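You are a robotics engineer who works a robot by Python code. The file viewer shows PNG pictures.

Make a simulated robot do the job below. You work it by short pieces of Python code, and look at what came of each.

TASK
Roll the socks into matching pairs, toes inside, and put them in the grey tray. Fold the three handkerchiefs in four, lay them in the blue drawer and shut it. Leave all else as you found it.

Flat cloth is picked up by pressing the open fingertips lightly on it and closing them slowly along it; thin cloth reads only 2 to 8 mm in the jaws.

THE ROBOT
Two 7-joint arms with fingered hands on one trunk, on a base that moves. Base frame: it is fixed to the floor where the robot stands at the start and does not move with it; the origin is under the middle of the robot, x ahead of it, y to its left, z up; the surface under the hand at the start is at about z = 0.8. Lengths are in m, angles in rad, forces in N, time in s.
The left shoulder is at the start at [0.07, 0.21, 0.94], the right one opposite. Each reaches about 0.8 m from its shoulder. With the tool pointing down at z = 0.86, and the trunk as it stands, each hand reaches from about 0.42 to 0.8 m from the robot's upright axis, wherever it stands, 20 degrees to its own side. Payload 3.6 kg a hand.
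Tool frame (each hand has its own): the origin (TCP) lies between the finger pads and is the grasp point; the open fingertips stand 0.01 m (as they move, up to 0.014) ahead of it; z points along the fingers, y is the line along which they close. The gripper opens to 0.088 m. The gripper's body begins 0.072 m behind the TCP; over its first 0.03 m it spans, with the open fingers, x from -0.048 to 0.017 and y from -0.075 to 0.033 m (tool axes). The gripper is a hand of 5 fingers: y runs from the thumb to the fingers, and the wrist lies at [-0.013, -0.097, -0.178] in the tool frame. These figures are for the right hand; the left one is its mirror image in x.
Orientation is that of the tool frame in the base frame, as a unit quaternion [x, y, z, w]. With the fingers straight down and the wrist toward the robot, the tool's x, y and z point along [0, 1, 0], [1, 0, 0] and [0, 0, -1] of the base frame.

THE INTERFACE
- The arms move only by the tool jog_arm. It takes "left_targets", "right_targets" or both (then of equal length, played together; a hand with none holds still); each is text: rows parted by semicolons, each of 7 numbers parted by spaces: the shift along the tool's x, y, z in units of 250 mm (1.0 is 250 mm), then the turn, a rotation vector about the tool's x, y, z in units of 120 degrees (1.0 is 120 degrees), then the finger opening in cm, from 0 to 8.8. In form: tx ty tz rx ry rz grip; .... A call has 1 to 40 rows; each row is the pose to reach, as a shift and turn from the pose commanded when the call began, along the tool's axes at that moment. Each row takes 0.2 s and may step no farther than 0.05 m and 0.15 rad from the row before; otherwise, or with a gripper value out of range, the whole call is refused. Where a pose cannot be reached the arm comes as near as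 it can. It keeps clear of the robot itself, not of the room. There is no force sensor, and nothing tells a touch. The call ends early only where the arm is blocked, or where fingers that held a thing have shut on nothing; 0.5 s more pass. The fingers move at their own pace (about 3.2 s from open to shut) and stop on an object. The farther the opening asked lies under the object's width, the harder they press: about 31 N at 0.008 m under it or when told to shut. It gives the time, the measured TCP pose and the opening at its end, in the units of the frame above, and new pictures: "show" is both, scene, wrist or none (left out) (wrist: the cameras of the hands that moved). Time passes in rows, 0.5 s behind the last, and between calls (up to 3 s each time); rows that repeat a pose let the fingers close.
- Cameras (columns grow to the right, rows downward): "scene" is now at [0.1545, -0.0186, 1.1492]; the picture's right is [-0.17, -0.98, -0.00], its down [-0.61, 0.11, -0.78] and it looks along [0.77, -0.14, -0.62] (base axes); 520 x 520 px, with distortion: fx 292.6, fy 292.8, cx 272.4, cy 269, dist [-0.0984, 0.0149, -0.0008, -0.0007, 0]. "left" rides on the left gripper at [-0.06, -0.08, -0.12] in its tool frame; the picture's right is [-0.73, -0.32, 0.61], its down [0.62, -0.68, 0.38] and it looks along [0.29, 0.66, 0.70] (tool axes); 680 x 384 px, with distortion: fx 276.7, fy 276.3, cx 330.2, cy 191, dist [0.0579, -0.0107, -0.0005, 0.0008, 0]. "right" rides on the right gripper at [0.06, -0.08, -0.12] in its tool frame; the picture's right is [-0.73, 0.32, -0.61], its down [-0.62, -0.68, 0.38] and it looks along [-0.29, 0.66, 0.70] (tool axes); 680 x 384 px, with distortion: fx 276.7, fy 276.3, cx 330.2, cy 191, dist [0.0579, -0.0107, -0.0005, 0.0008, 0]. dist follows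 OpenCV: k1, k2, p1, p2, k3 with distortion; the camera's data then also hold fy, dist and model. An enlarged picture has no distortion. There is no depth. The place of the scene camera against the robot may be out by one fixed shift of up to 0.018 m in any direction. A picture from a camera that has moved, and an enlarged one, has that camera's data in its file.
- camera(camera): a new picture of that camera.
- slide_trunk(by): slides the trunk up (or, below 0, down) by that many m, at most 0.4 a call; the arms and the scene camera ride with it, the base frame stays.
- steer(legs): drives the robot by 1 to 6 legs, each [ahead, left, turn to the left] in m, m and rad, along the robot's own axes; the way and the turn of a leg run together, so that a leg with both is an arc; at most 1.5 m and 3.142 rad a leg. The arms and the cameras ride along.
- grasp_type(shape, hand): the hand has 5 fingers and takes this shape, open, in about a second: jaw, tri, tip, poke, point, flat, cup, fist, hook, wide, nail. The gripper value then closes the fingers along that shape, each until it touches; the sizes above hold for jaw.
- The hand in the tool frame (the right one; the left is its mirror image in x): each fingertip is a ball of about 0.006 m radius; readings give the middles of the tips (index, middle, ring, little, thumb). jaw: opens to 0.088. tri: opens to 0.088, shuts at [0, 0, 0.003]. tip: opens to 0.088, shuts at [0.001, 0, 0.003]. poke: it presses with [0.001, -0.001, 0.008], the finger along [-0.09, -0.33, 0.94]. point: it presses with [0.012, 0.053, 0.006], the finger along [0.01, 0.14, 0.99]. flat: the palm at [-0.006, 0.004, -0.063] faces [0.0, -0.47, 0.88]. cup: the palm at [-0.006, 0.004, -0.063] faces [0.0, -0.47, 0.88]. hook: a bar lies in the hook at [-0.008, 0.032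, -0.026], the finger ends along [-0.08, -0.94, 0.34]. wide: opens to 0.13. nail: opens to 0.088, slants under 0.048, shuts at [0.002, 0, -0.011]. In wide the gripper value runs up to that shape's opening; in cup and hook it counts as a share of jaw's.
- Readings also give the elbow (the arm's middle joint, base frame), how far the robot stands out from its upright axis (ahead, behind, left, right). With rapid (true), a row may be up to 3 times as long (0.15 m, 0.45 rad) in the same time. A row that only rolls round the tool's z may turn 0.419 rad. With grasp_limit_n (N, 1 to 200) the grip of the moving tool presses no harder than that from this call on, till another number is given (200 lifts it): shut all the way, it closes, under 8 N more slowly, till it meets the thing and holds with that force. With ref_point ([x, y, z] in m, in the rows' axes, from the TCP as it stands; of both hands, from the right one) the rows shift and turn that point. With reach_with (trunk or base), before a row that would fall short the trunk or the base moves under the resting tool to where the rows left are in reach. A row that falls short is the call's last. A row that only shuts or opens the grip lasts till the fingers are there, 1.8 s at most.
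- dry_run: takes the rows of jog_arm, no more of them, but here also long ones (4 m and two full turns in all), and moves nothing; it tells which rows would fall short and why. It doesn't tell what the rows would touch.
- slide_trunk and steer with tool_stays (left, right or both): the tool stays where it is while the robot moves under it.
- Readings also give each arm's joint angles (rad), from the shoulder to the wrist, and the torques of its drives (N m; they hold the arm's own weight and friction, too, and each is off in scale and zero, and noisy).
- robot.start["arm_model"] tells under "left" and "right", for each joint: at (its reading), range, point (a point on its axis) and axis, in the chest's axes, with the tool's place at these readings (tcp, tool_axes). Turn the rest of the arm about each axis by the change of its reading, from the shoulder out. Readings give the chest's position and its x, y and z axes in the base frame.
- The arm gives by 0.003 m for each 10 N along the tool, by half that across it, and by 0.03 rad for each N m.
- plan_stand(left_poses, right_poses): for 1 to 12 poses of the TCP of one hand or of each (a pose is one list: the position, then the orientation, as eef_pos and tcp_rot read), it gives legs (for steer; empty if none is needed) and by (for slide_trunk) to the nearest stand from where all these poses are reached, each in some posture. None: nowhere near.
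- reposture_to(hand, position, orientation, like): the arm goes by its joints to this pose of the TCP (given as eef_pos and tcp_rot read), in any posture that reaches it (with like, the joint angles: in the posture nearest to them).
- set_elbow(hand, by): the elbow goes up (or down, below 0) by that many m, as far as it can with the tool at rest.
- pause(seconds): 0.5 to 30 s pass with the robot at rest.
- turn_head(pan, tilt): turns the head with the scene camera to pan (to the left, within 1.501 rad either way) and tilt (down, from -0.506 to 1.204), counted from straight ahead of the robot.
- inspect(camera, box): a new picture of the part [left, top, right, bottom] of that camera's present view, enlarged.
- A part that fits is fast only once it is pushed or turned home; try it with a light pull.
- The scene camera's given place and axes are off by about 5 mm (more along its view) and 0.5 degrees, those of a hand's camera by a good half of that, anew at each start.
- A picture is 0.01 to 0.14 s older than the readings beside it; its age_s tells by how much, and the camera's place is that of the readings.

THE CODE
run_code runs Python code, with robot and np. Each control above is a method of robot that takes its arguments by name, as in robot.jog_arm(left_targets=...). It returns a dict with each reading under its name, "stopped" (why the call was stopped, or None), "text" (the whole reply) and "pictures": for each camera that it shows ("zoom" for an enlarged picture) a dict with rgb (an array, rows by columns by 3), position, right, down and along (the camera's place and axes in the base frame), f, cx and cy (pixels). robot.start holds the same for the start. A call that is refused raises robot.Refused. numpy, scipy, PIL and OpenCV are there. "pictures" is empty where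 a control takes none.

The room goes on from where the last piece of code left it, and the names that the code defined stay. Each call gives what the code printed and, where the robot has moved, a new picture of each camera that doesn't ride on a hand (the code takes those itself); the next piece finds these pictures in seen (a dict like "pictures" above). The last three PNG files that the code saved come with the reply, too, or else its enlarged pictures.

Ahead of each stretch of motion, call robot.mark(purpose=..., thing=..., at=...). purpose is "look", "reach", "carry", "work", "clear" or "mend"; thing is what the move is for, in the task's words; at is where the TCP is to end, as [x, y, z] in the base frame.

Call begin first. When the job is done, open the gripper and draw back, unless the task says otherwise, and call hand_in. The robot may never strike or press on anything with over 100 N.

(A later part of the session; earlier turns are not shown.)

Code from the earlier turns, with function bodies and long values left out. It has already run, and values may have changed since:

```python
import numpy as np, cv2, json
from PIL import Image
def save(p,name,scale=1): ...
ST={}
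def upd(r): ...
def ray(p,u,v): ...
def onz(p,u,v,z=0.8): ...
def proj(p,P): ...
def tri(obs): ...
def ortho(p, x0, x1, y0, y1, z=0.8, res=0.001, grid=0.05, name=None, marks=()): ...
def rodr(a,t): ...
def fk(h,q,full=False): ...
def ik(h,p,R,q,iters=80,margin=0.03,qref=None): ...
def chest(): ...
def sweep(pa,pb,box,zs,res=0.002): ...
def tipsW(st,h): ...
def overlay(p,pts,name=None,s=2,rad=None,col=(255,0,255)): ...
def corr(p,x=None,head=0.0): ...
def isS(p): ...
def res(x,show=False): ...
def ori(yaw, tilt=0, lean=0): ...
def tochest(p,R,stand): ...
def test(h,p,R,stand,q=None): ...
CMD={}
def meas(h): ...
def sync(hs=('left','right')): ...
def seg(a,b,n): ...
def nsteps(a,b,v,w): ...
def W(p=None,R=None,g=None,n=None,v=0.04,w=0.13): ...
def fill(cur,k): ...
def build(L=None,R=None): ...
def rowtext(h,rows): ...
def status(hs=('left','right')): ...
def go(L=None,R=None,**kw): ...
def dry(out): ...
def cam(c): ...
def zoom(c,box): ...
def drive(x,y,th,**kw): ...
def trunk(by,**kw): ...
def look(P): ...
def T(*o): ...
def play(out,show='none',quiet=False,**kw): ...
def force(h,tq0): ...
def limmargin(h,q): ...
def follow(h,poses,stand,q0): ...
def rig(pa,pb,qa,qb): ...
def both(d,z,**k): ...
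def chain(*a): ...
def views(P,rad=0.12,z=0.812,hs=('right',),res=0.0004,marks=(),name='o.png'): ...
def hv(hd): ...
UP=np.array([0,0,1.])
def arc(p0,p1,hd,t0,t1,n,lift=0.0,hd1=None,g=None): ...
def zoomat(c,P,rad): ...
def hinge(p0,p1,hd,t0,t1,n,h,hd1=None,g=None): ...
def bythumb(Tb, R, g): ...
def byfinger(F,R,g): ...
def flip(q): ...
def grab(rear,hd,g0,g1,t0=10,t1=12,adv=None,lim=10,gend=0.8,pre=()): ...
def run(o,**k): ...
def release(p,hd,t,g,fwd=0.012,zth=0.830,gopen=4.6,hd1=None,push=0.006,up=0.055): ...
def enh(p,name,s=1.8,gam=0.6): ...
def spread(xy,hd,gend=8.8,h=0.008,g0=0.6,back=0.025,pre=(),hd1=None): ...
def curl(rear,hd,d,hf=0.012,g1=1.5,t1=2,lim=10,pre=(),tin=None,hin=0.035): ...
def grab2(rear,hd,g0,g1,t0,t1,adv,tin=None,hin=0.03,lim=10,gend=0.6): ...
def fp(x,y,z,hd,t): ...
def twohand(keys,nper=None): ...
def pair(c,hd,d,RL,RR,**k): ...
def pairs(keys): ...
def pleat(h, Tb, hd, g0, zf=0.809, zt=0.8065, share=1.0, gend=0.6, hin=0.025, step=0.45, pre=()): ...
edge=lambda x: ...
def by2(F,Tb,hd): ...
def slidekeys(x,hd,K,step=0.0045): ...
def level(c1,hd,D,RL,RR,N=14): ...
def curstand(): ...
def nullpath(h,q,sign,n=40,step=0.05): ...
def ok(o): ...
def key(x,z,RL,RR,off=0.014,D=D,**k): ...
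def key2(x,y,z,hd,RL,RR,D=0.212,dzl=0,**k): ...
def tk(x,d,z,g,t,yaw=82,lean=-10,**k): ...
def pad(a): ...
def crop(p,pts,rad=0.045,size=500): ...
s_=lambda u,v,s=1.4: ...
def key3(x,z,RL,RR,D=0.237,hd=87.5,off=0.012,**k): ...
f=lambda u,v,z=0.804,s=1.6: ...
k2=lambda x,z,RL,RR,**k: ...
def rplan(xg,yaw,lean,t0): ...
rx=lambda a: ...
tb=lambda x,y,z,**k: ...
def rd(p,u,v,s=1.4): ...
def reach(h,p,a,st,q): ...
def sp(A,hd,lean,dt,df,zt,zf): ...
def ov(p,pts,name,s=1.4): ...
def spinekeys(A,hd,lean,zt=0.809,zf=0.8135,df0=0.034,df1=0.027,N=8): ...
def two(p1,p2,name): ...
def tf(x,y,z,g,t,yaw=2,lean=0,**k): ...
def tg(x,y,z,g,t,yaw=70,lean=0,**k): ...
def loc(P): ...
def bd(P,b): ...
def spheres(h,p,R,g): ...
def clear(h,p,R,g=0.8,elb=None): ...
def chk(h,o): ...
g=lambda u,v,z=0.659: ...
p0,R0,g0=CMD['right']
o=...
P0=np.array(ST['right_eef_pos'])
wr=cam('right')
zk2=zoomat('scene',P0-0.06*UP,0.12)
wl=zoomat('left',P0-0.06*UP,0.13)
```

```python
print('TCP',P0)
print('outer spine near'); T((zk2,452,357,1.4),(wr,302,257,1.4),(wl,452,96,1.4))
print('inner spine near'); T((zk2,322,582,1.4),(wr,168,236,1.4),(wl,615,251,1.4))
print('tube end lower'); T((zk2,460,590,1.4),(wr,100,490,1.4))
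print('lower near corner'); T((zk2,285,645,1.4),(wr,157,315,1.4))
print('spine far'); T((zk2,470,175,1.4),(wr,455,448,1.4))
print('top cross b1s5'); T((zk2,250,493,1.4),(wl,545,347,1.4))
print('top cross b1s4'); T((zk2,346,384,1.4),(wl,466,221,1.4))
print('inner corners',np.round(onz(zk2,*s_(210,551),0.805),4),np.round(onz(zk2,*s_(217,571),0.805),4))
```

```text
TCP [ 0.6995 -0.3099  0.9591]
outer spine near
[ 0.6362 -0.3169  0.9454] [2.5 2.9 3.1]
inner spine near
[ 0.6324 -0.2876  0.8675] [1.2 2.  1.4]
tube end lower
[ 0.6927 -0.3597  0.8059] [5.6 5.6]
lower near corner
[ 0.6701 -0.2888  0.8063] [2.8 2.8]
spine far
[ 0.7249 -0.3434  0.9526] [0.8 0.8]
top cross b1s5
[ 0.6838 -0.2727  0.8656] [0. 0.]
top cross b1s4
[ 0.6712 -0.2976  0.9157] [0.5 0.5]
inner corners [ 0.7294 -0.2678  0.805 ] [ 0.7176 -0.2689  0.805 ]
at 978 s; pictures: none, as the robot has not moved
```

```python
robot.mark(purpose='mend',thing='black handkerchief',at=[0.772,-0.40,0.85])
o=build(R=[W([0.735,-0.345,0.935],ori(80,12,-29),v=0.009),W([0.755,-0.378,0.895],ori(80,15,-31),v=0.008)]); print(ok(o),len(o['right'])); run(o)
P0=np.array(ST['right_eef_pos'])
wr=cam('right'); enh(wr,'a.png',1.4,0.6)
zk2=zoomat('scene',[0.73,-0.34,0.84],0.12); enh(zk2,'s.png',1.4,0.6); wl=zoomat('left',[0.73,-0.34,0.85],0.13); enh(wl,'b.png',1.4,0.6); print(ST['right_fingertips'])
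```

```text
(True, 'every row is in reach') 14
right p [ 0.7545 -0.378   0.8943] err mm [-0.5  0.  -0.7] 0.2deg w 0.0004 q [ 1.36  0.57 -1.25  0.95  2.05 -0.85 -1.52] elb [0.361, -0.547, 1.013]
[[0.0066, 0.0066, 0.0039], [-0.0097, 0.0059, 0.0025], [-0.0236, 0.0009, 0.0003], [-0.0348, 0.001, -0.0102], [0.0008, -0.0031, 0.0018]]
at 981 s; pictures: scene, a.png, s.png, b.png
```

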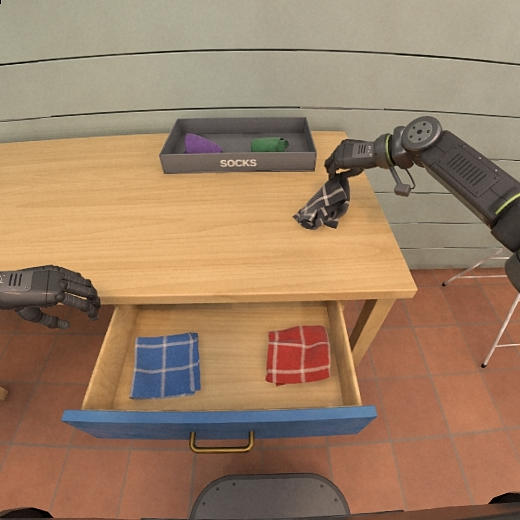

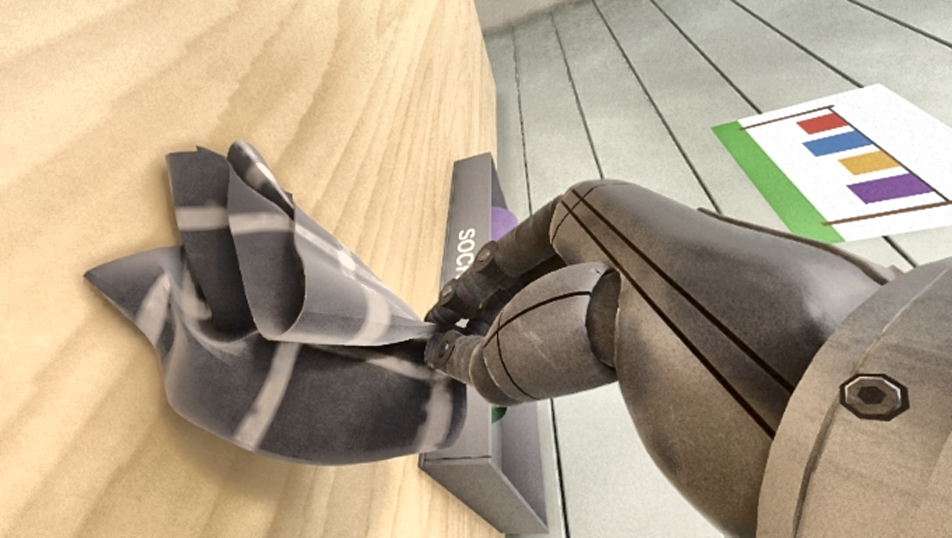

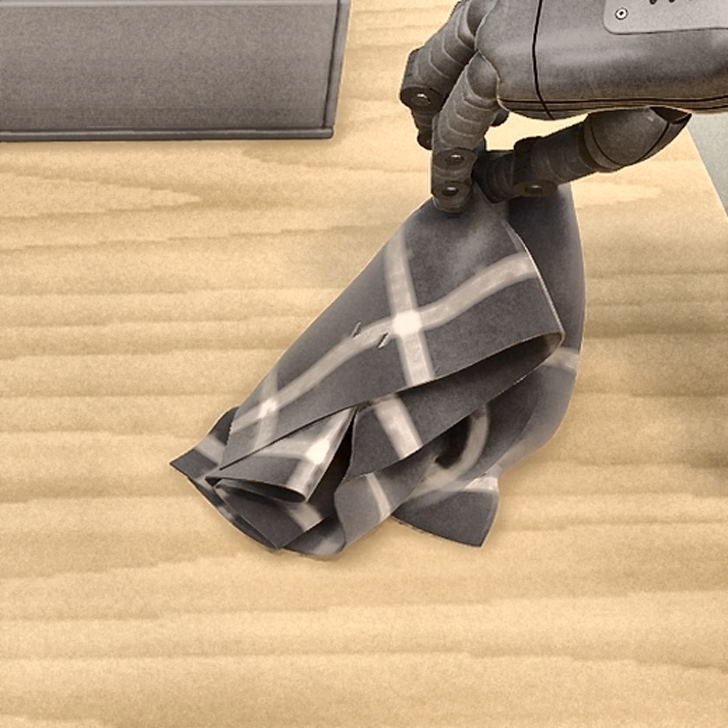

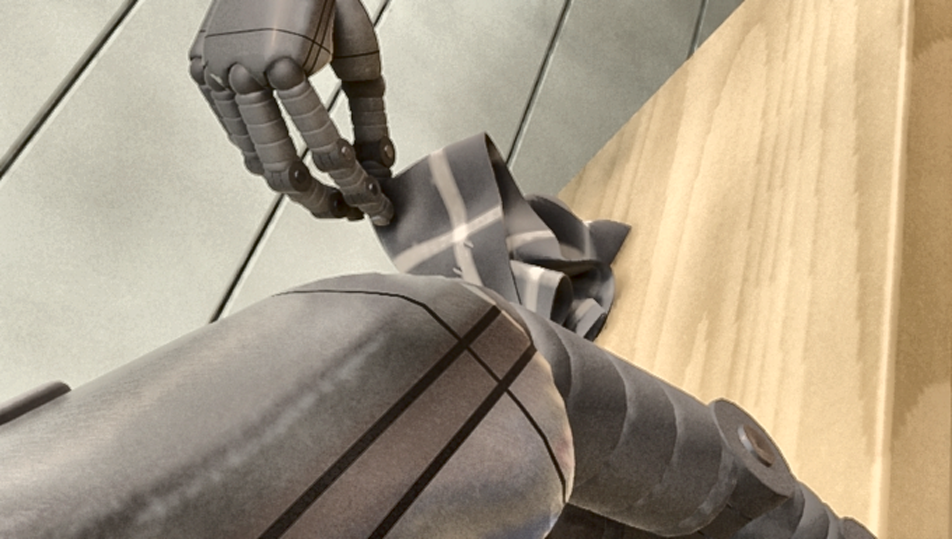

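```python
robot.mark(purpose='mend',thing='black handkerchief',at=[0.64,-0.30,1.03])
upd(robot.grasp_type(shape='tip',hand='left')); CMD['left'][2]=8.8
o=build(R=[W([0.725,-0.35,0.945],ori(80,12,-29),v=0.011),W([0.68,-0.32,1.0],ori(79,10,-25),v=0.012),W([0.645,-0.305,1.025],ori(78,10,-22),v=0.012)],
        L=[W([0.48,0.03,0.92],ori(-72,25,4),g=6,v=0.02),W([0.55,-0.06,0.91],ori(-70,35,4),g=4.5,v=0.02),W([0.575,-0.11,0.90],ori(-70,40,4),v=0.02)])
print(ok(o),len(o['right'])); run(o); upd(robot.pause(seconds=1.0))
P0=np.array(ST['right_eef_pos'])
wr=cam('right'); enh(wr,'a.png',1.4,0.6)
zk2=zoomat('scene',P0-0.10*UP,0.15); enh(zk2,'s.png',1.6,0.6); wl=zoomat('left',P0-0.11*UP,0.14); enh(wl,'b.png',1.4,0.6); print(ST['right_fingertips'])
```

```text
(True, 'every row is in reach') 17
left p [ 0.5745 -0.1109  0.8998] err mm [-0.5 -0.9 -0.2] 0.2deg w 0.0448 q [ 1.28  1.08 -1.49  1.94  2.51 -0.26 -1.23] elb [0.31, 0.279, 1.014]
right p [ 0.6446 -0.3057  1.0239] err mm [-0.4 -0.7 -1.1] 0.4deg w 0.0004 q [ 1.74  0.73 -1.44  1.51  1.91 -0.94 -0.78] elb [0.334, -0.585, 1.104]
[[0.0066, 0.0066, 0.0039], [-0.0097, 0.0059, 0.0025], [-0.0236, 0.0009, 0.0003], [-0.0348, 0.001, -0.0102], [0.0008, -0.0031, 0.0018]]
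at 987 s; pictures: scene, a.png, s.png, b.png
```

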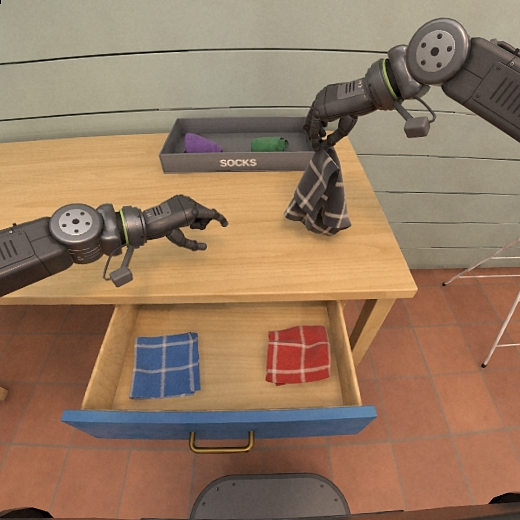

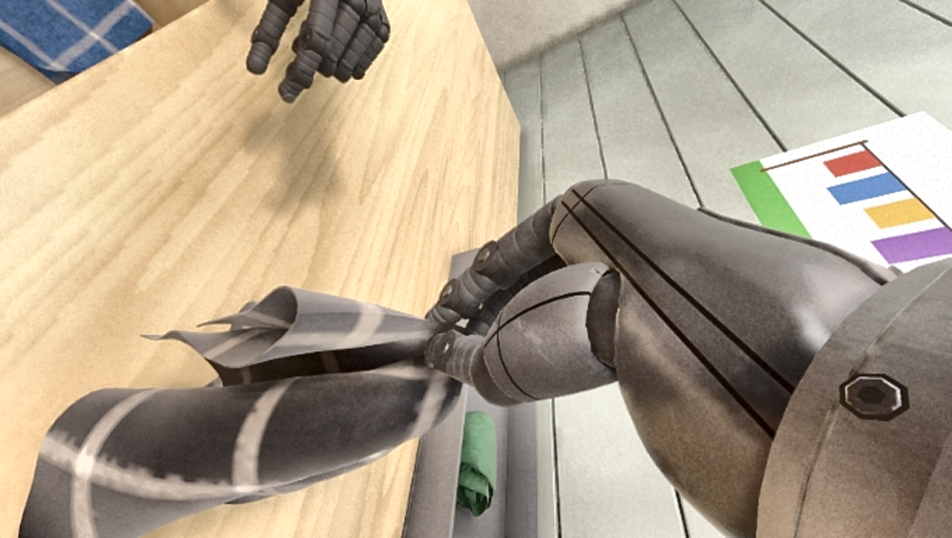

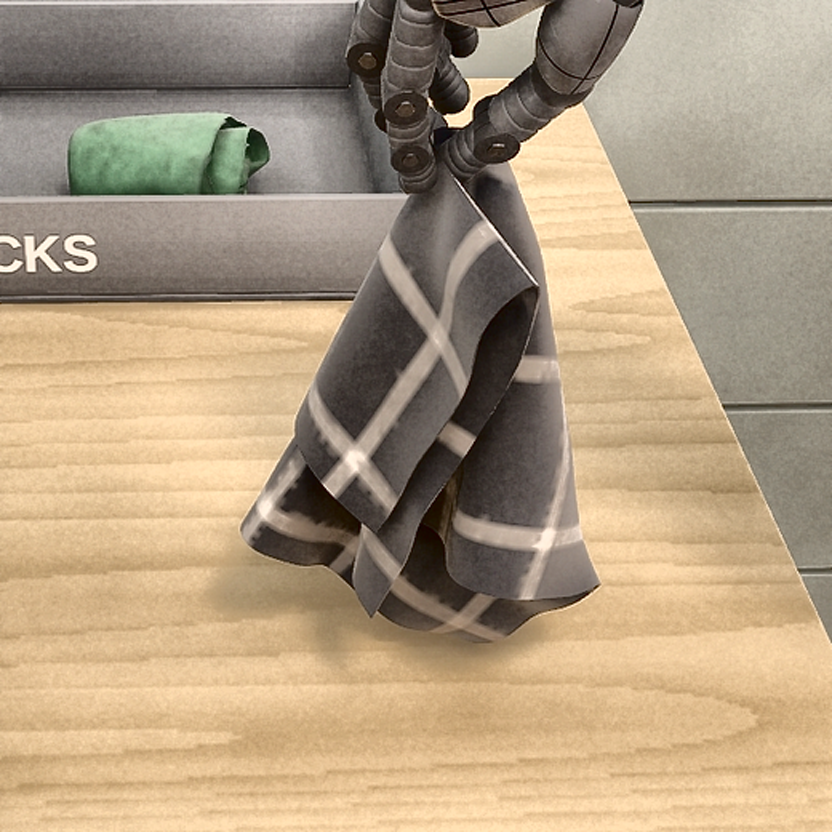

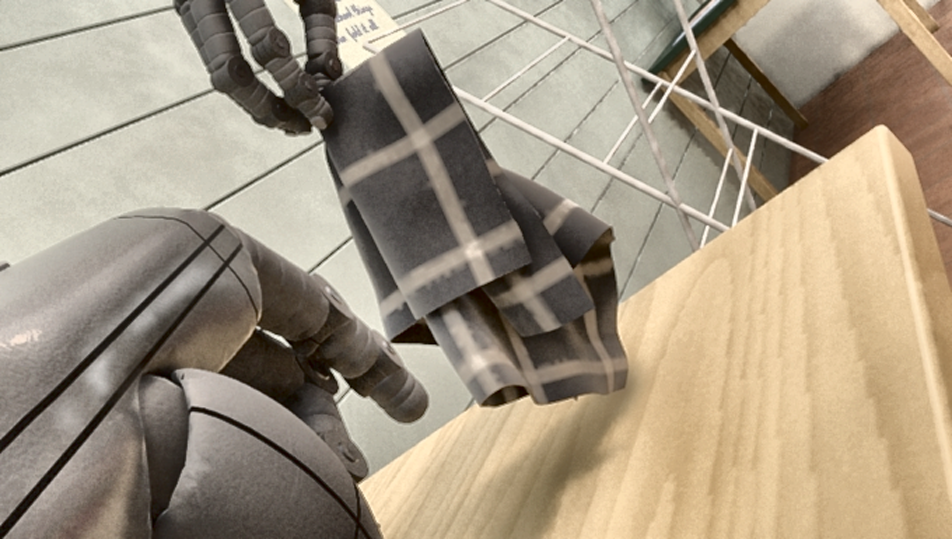

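```python
print('O-top'); C1=T((zk2,378,534,1.6),(wl,531,260,1.4),(wr,198,325,1.4))
print('O-top cross'); C1x=T((zk2,354,461,1.6),(wl,474,252,1.4))
print('O-top hem b'); T((zk2,396,504,1.6),(wl,515,228,1.4))
print('O-top side'); T((zk2,329,493,1.6),(wl,485,283,1.4))
print('O-bot'); C2=T((zk2,373,616,1.6),(wl,591,303,1.4),(wr,141,336,1.4))
print('O-bot hem'); T((zk2,398,562,1.6),(wl,567,262,1.4))
print('hem mid'); T((zk2,539,287,1.6),(wl,420,29,1.4),(wr,285,287,1.4))
print('right tip'); T((zk2,600,585,1.6),(wl,612,228,1.4))
print('left lobe'); T((zk2,242,535,1.6),(wl,485,403,1.4))
z3=zoomat('left',C1,0.06); enh(z3,'b.png',1.4,0.6); z4=zoomat('right',C1,0.06); enh(z4,'a.png',1.4,0.6); z5=zoomat('scene',C1,0.07); enh(z5,'s.png',1.4,0.6)
```

```text
O-top
[ 0.6124 -0.2913  0.9012] [1.6 0.8 2.3]
O-top cross
[ 0.6276 -0.2829  0.9231] [0.8 0.8]
O-top hem b
[ 0.6101 -0.2952  0.9172] [0.5 0.5]
O-top side
[ 0.6297 -0.2751  0.9091] [0. 0.]
O-bot
[ 0.6066 -0.2928  0.8672] [2.3 0.9 3.1]
O-bot hem
[ 0.607  -0.2989  0.8905] [3. 3.]
hem mid
[ 0.5832 -0.32    1.0113] [2.8 3.3 4.4]
right tip
[ 0.6094 -0.3771  0.8747] [0.9 0.9]
left lobe
[ 0.6582 -0.2482  0.8701] [0.4 0.4]
at 987 s; pictures: b.png, a.png, s.png
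```

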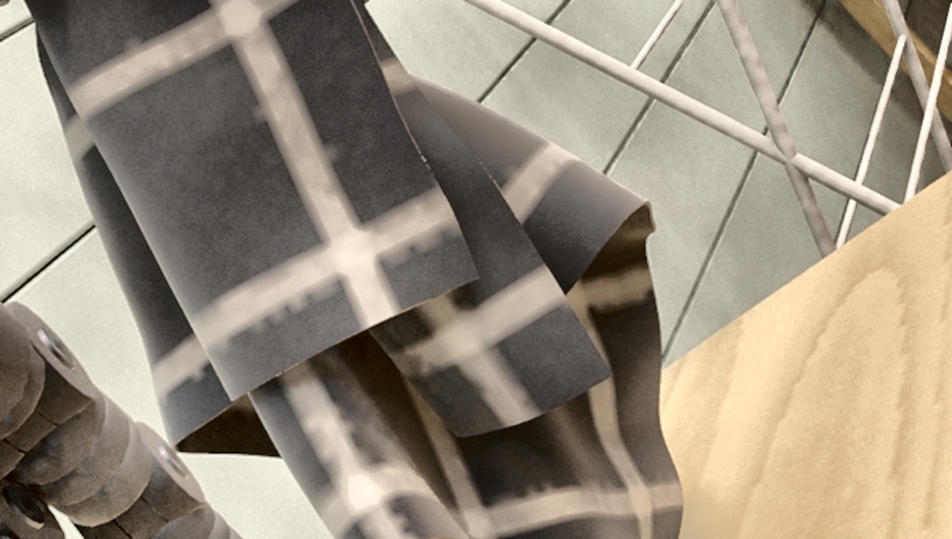

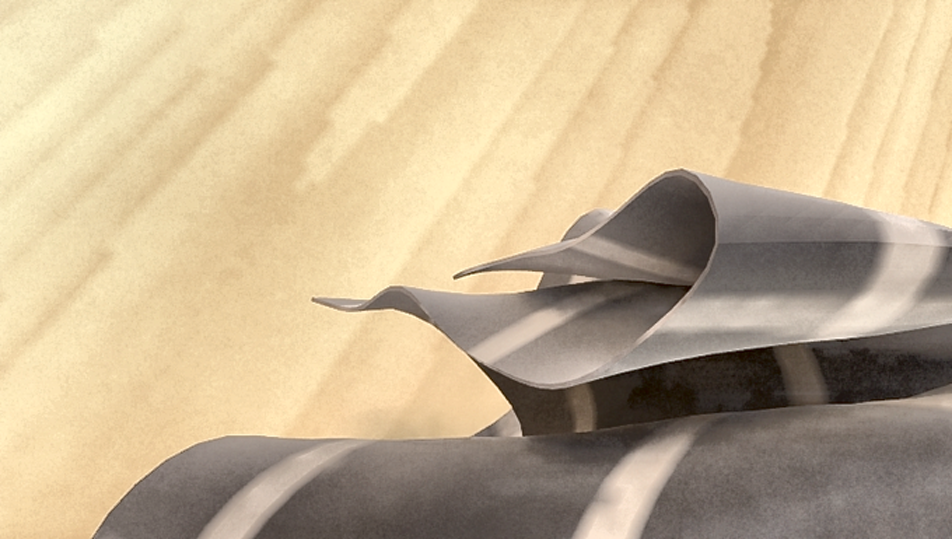

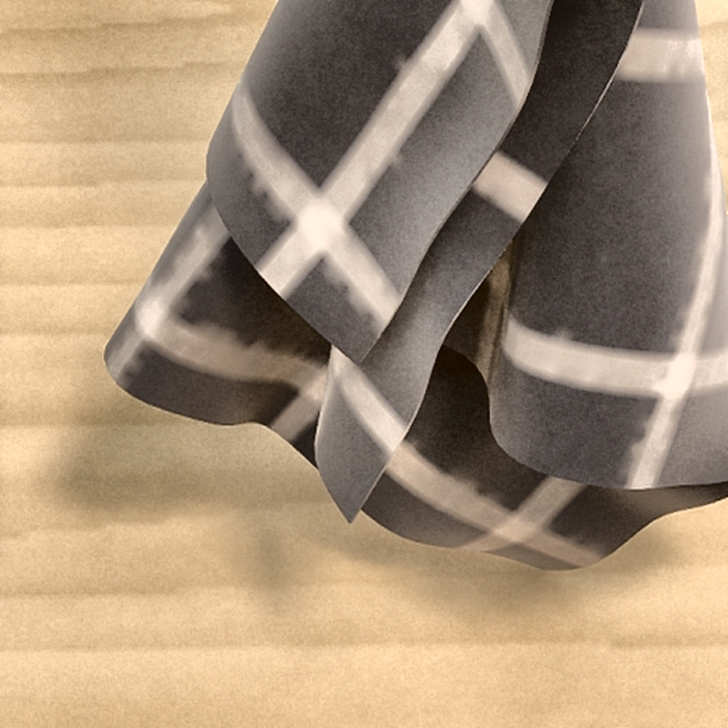

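```python
RLg=ori(-72,0,62); d_=np.array([0.02,0.07,0.06])
tgt=np.array([0.613,-0.290,0.881])+d_
robot.mark(purpose='reach',thing='black handkerchief corner',at=tgt.tolist())
o=build(R=[W(CMD['right'][0]+0.5*d_,ori(74,10,-22),v=0.008),W(CMD['right'][0]+d_,ori(70,10,-22),v=0.008)],L=[W([0.555,-0.16,0.945],ori(-72,20,35),v=0.02),W(tgt-0.065*RLg[:,2],RLg,g=3.6,v=0.015)])
print(ok(o),len(o['right'])); chk('left',o); run(o); upd(robot.pause(seconds=2.0))
z3=zoomat('left',tgt,0.06); enh(z3,'b.png',1.4,0.6); z4=zoomat('right',tgt,0.06); enh(z4,'a.png',1.4,0.6); z5=zoomat('scene',tgt,0.07); enh(z5,'s.png',1.4,0.6)
```

```text
(True, 'every row is in reach') 12
ik 122 qend [ 2.25  0.31 -2.54  2.1   2.83  0.81 -1.68] clear [((106, 'thbase', 'table'), 0), ((116, 'thbase', 'table'), 1)]
left p [ 0.5785 -0.2392  0.972 ] err mm [ 0.1 -1.5  0.5] 0.1deg w 0.0359 q [ 1.59  0.37 -1.56  2.08  0.41 -1.4   0.23] elb [0.432, 0.098, 1.066]
right p [ 0.6647 -0.236   1.0849] err mm [-0.3 -1.  -0.1] 0.3deg w 0.0004 q [ 1.89  0.5  -1.49  1.37  1.79 -0.95 -0.47] elb [0.362, -0.525, 1.151]
at 993 s; pictures: scene, b.png, a.png, s.png
```

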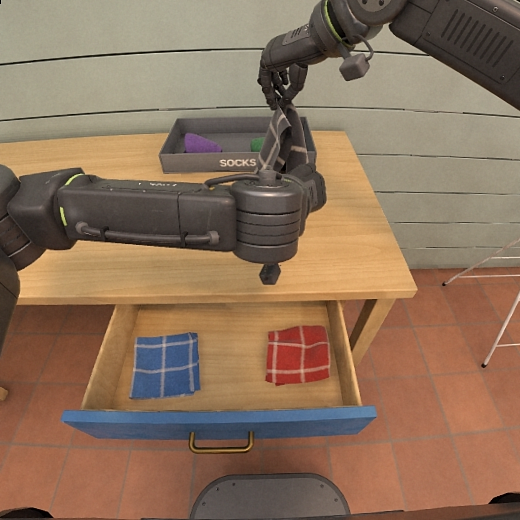

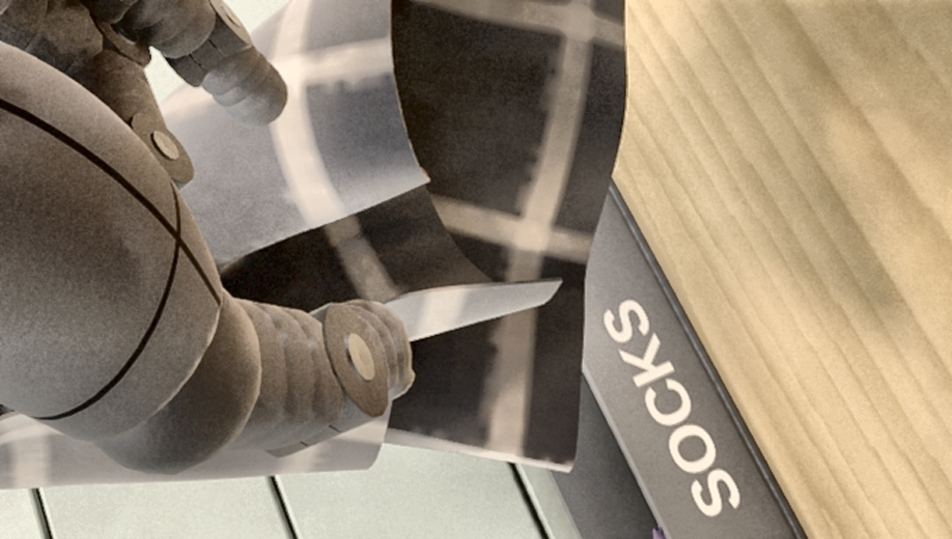

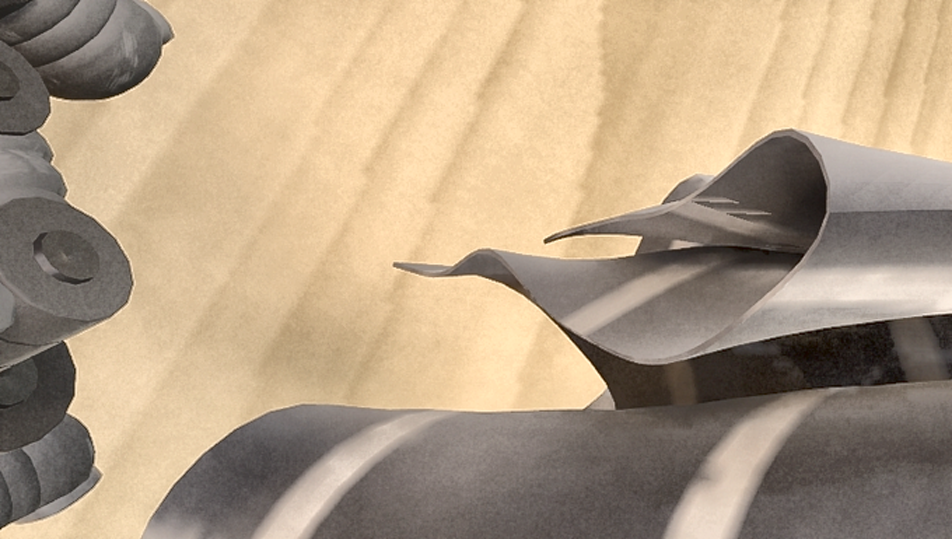

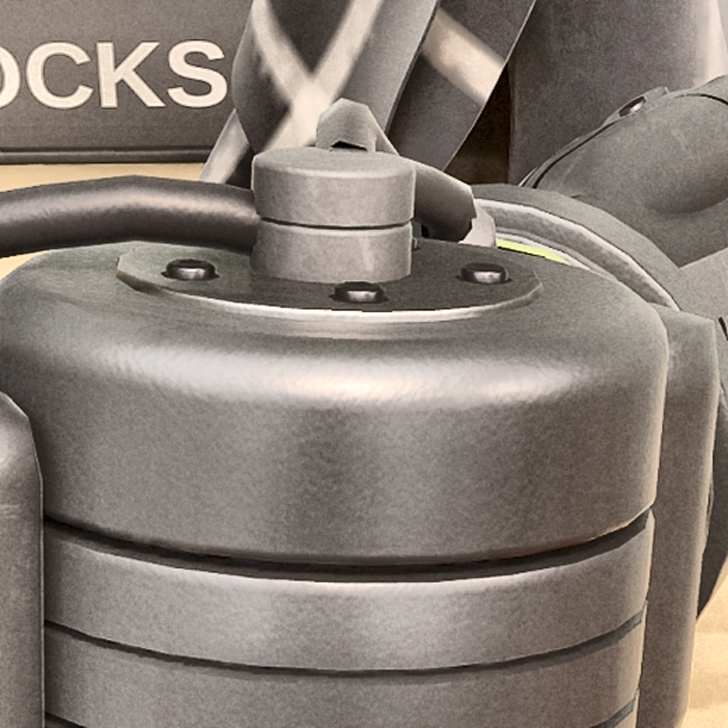

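```python
status()
try:
    print(T((z3,561,281,1.4),(z4,393,264,1.4)))
except Exception as e: print(e)
```

```text
left p [ 0.5785 -0.2393  0.9719] err mm [ 0.1 -1.6  0.4] 0.2deg w 0.0363 q [ 1.59  0.37 -1.56  2.08  0.41 -1.4   0.23] elb [0.432, 0.098, 1.066]
right p [ 0.6648 -0.2363  1.0846] err mm [-0.2 -1.3 -0.4] 0.3deg w 0.0004 q [ 1.89  0.5  -1.49  1.37  1.79 -0.95 -0.47] elb [0.362, -0.525, 1.151]
[ 0.6275 -0.2151  0.9267] [3.2 3.2]
[ 0.6275 -0.2151  0.9267]
at 993 s; pictures: none, as the robot has not moved
```

```python
pl=cam('left'); pr=cam('right'); ps=cam('scene')
two(pl,pr,'a.png'); enh(ps,'b.png',1.6,0.7)
two(z3,z4,'c.png')
print(tipsW(ST,'left')); print(tgt, CMD['left'])
```

```text
[[ 0.5877 -0.2612  0.9699]
 [ 0.5478 -0.2462  0.9963]
 [ 0.5478 -0.2432  1.0117]
 [ 0.5464 -0.2426  1.0239]
 [ 0.5733 -0.2155  0.9699]]
[ 0.633 -0.22   0.941] [array([ 0.5784, -0.2377,  0.9715]), array([[ 0.4465,  0.309 ,  0.8397],
       [ 0.1451, -0.9511,  0.2728],
       [ 0.8829, -0.    , -0.4695]]), np.float64(3.6)]
at 993 s; pictures: a.png, b.png, c.png
```

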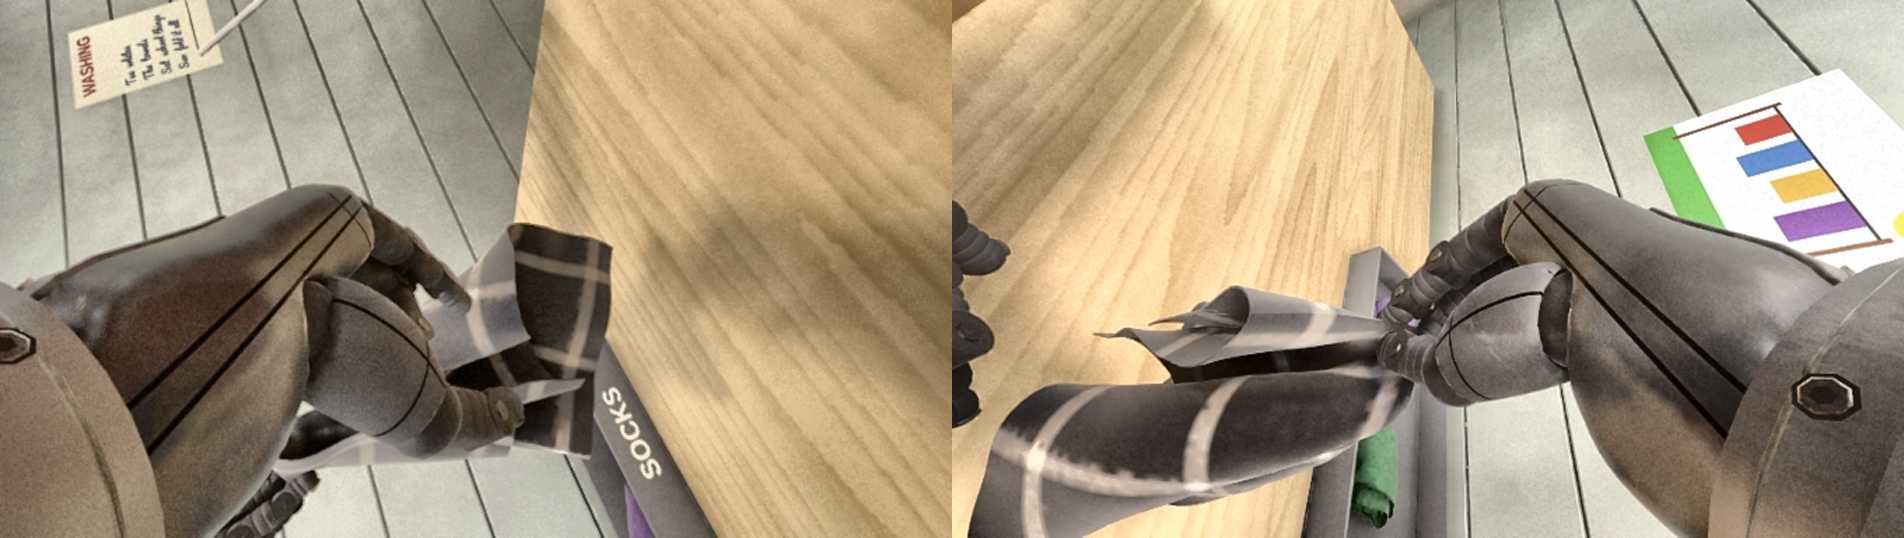

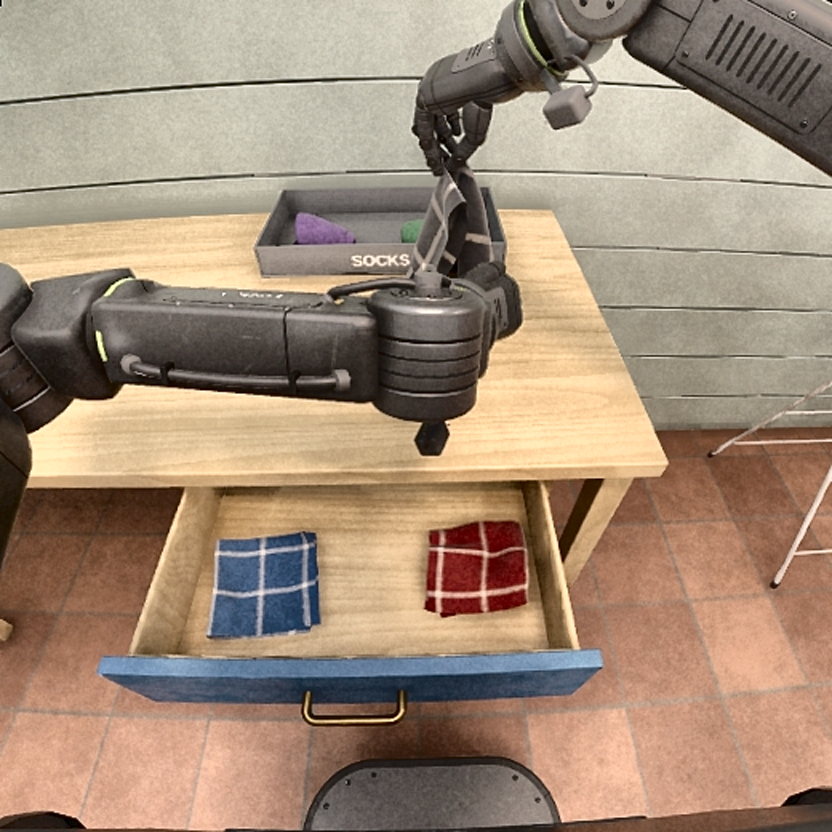

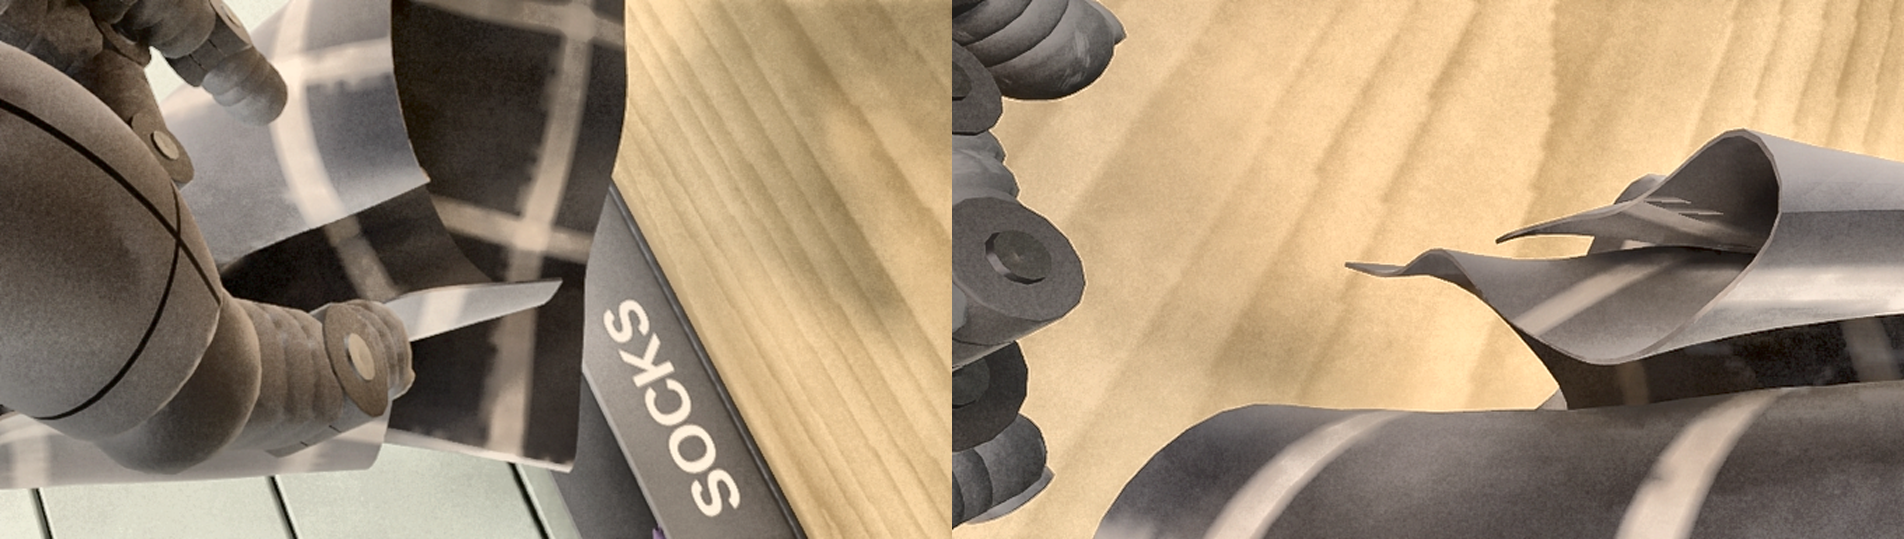

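```python
RL=CMD['left'][1]
tw=tipsW(ST,'left'); p0=np.array(ST['left_eef_pos'])
Ot=T((z3,429,180,1.4),(z4,1497-952,241,1.4))
Ob=T((z3,561,281,1.4),(z4,393,264,1.4))
for t in [np.array([0.633,-0.217,0.941])]:
    pts=np.vstack([tw[[0,4]]-p0+t,t,tw[[0,4]]])
    print(pts)
    a=overlay(pl,pts,s=1.4,rad=0.006); b=overlay(pr,pts,s=1.4,rad=0.006)
    Image.fromarray(np.hstack([a,b])).save('a.png')
    a=overlay(z3,pts,s=1.4,rad=0.006); b=overlay(z4,pts,s=1.4,rad=0.006)
    Image.fromarray(np.hstack([a[:530],b[:530]])).save('b.png')
print(pl['position'],pr['position'])
```

```text
[ 0.6326 -0.2285  0.9488] [14.3 14.3]
[ 0.6275 -0.2151  0.9267] [3.2 3.2]
[[ 0.6422 -0.2389  0.939 ]
 [ 0.6278 -0.1932  0.939 ]
 [ 0.633  -0.217   0.941 ]
 [ 0.5877 -0.2612  0.9699]
 [ 0.5733 -0.2155  0.9699]]
[ 0.4261 -0.2042  0.9761] [ 0.5388 -0.2914  1.1586]
at 993 s; pictures: a.png, b.png
```

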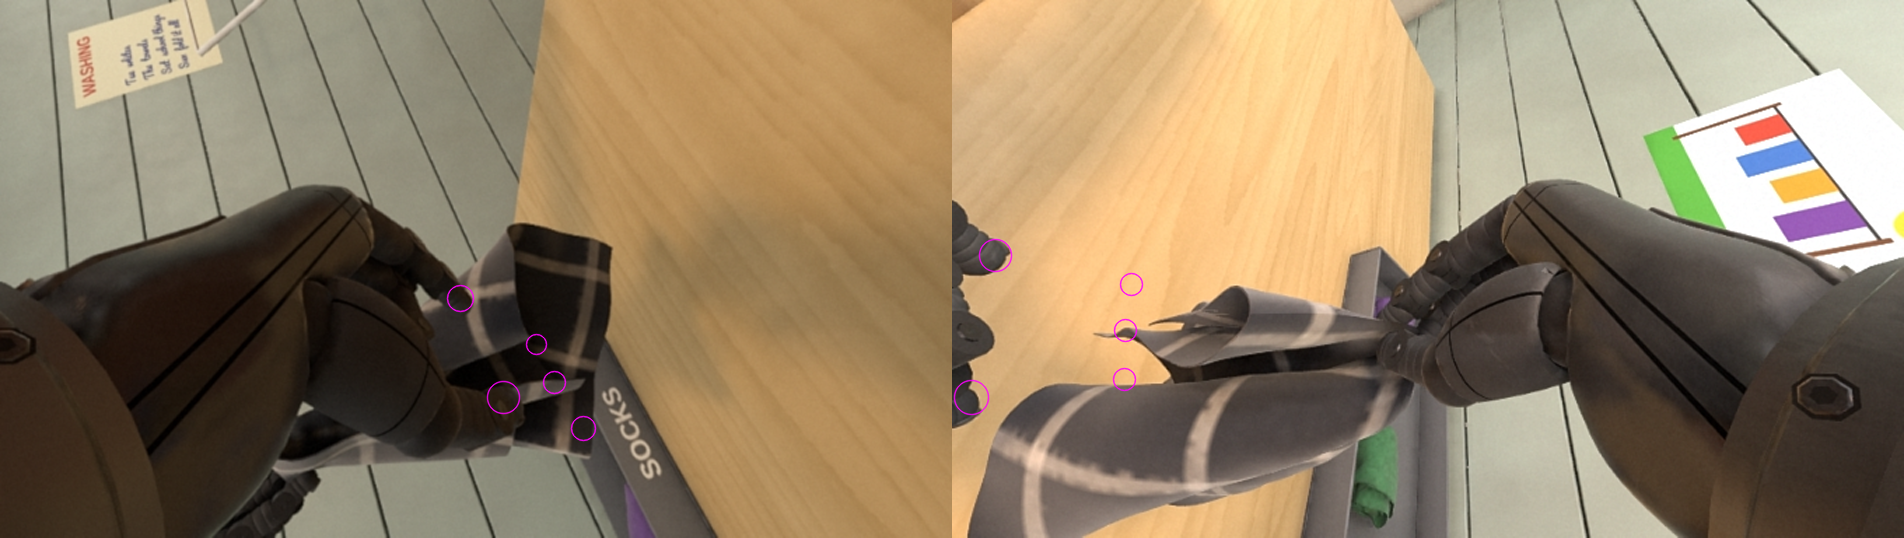

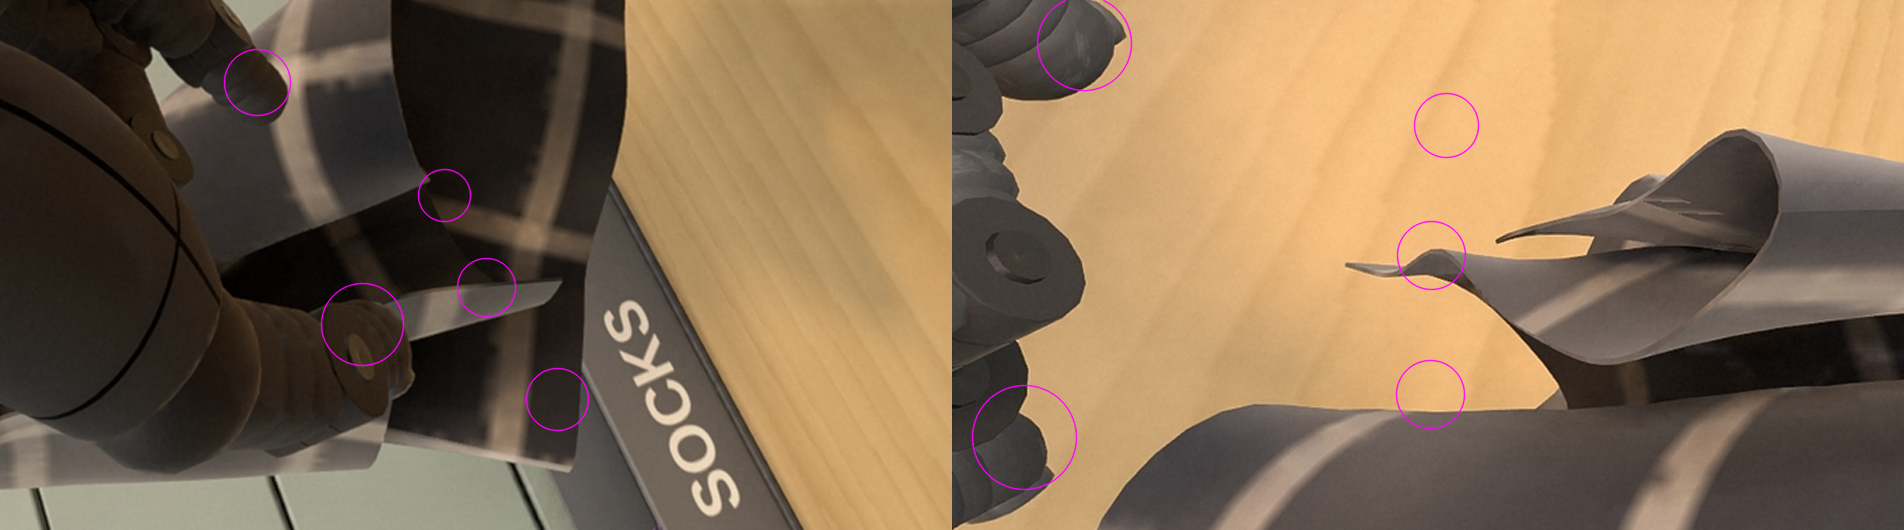

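```python
tgt=np.array([0.633,-0.2165,0.9415])
robot.mark(purpose='mend',thing='black handkerchief',at=tgt.tolist())
o=build(L=[W(np.array([0.597,-0.221,0.946]),g=2.8,v=0.015),W(np.array([0.617,-0.2165,0.941]),v=0.012),W(tgt,v=0.01)])
run(o,grasp_limit_n=12); status()
z5=zoomat('left',tgt,0.06); z6=zoomat('right',tgt,0.06); two(z5,z6,'a.png')
```

```text
left p [ 0.6325 -0.2178  0.9411] err mm [-0.5 -1.3 -0.4] 0.3deg w 0.0263 q [ 1.56  0.44 -1.63  1.95  0.36 -1.18  0.21] elb [0.426, 0.119, 1.055]
left p [ 0.6325 -0.2178  0.9411] err mm [-0.5 -1.3 -0.4] 0.3deg w 0.0263 q [ 1.56  0.44 -1.63  1.95  0.36 -1.18  0.21] elb [0.426, 0.119, 1.055]
right p [ 0.6649 -0.2362  1.0846] err mm [-0.1 -1.2 -0.4] 0.3deg w 0.0004 q [ 1.89  0.5  -1.49  1.37  1.79 -0.95 -0.47] elb [0.362, -0.525, 1.151]
at 995 s; pictures: scene, a.png
```

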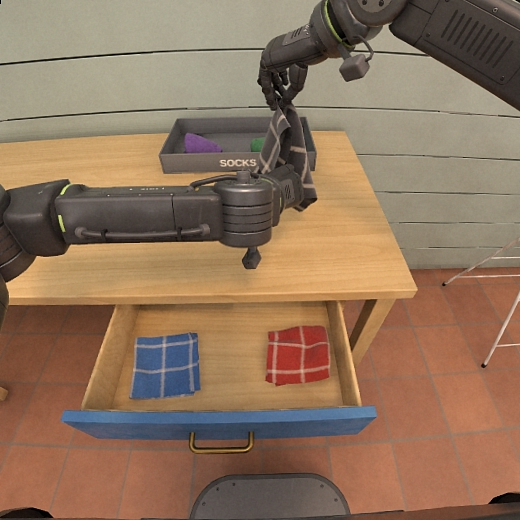

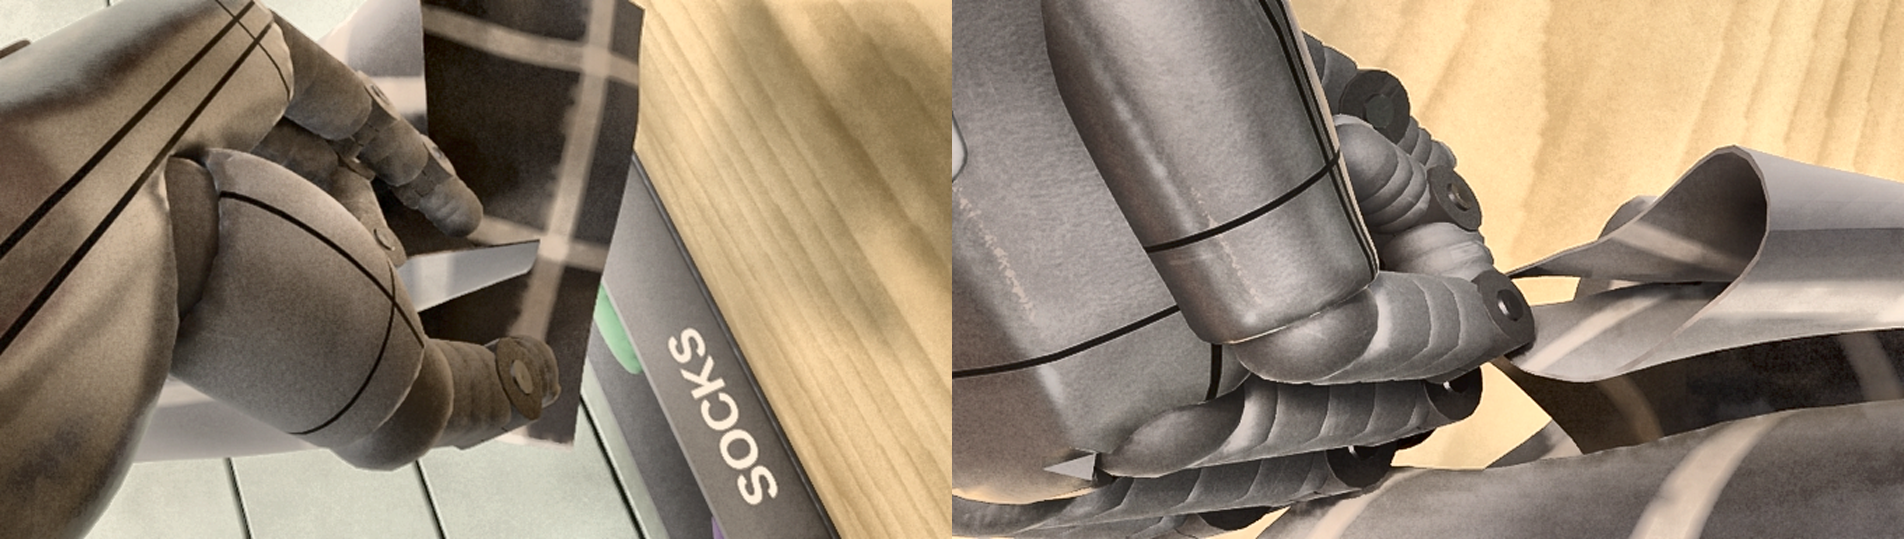

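```python
tgt=np.array([0.634,-0.219,0.9445])
robot.mark(purpose='mend',thing='black handkerchief',at=tgt.tolist())
o=build(L=[W(tgt,g=2.0,n=2),W(g=0,n=2),W(n=3)])
run(o,grasp_limit_n=12); status()
z5=zoomat('left',tgt,0.05); z6=zoomat('right',tgt,0.06); two(z5,z6,'a.png')
```

```text
left p [ 0.6337 -0.2204  0.9443] err mm [-0.3 -1.4 -0.2] 0.2deg w 0.0 q [ 1.56  0.44 -1.62  1.94  0.36 -1.18  0.2 ] elb [0.427, 0.117, 1.056]
left p [ 0.6337 -0.2204  0.9443] err mm [-0.3 -1.4 -0.2] 0.2deg w 0.0 q [ 1.56  0.44 -1.62  1.94  0.36 -1.18  0.2 ] elb [0.427, 0.117, 1.056]
right p [ 0.6648 -0.2362  1.0846] err mm [-0.2 -1.2 -0.4] 0.3deg w 0.0004 q [ 1.89  0.5  -1.49  1.37  1.79 -0.95 -0.47] elb [0.362, -0.525, 1.151]
at 998 s; pictures: scene, a.png
```

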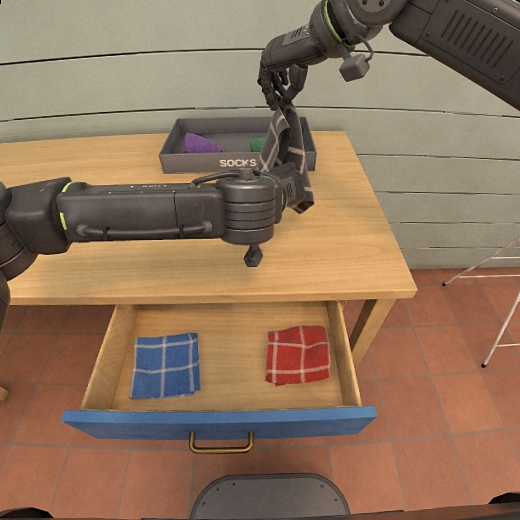

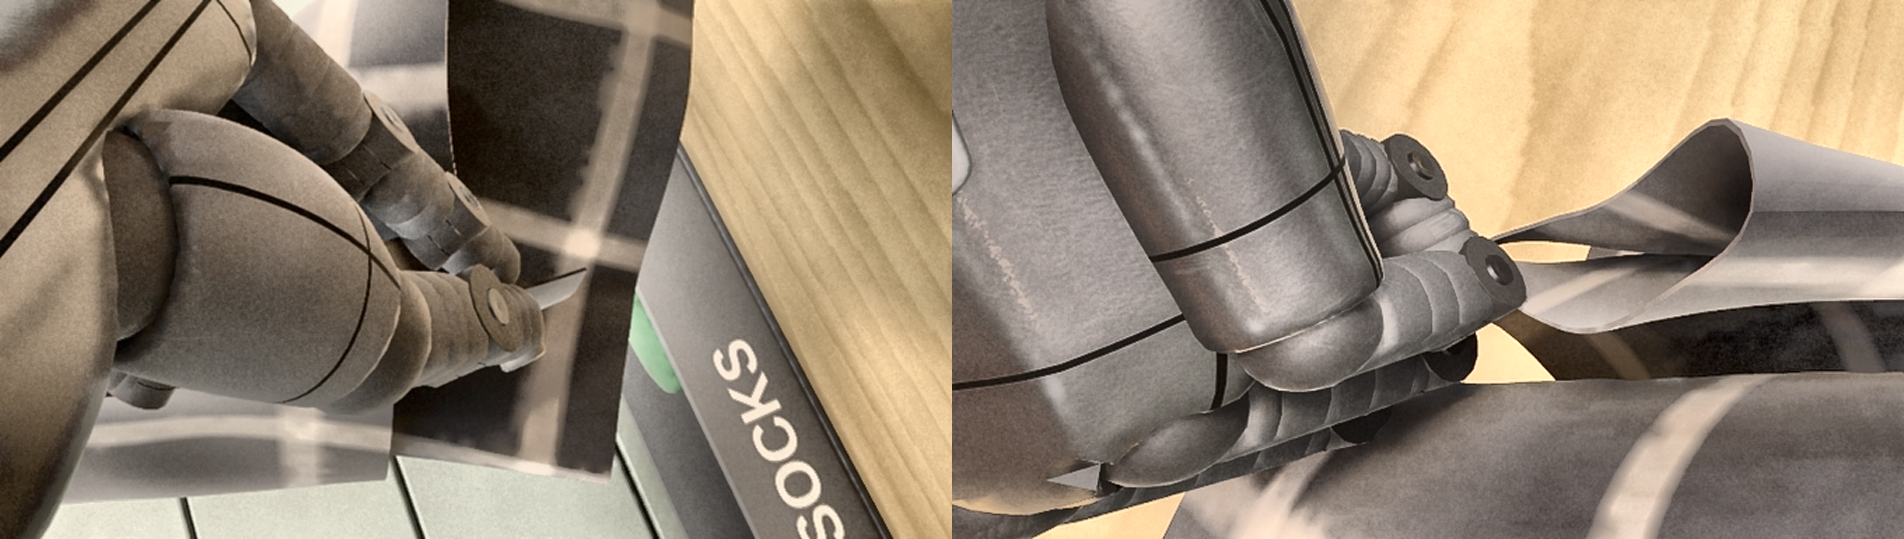

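```python
t1=np.array([0.615,-0.122,1.055])
robot.mark(purpose='mend',thing='black handkerchief',at=t1.tolist())
o=build(L=[W(np.array([0.625,-0.17,0.965]),ori(-68,4,50),v=0.025),W(np.array([0.618,-0.135,1.005]),ori(-60,12,32),v=0.025),W(t1,ori(-52,22,12),v=0.025)])
run(o,grasp_limit_n=12); status()
z5=zoomat('left',t1,0.08); z6=cam('right'); two(z5,z6,'a.png'); enh(zoomat('scene',[0.64,-0.18,1.0],0.18),'b.png',1.4,0.7)
```

```text
left p [ 0.6145 -0.1222  1.0553] err mm [-0.5 -0.2  0.3] 0.2deg w 0.0 q [ 1.63  0.84 -1.24  1.93  1.25 -0.97  0.32] elb [0.367, 0.229, 1.083]
left p [ 0.6145 -0.1222  1.0553] err mm [-0.5 -0.2  0.3] 0.2deg w 0.0 q [ 1.63  0.84 -1.24  1.93  1.25 -0.97  0.32] elb [0.367, 0.229, 1.083]
right p [ 0.6648 -0.2355  1.0847] err mm [-0.2 -0.5 -0.3] 0.3deg w 0.0004 q [ 1.89  0.5  -1.5   1.37  1.79 -0.95 -0.47] elb [0.362, -0.525, 1.152]
at 1002 s; pictures: scene, a.png, b.png
```

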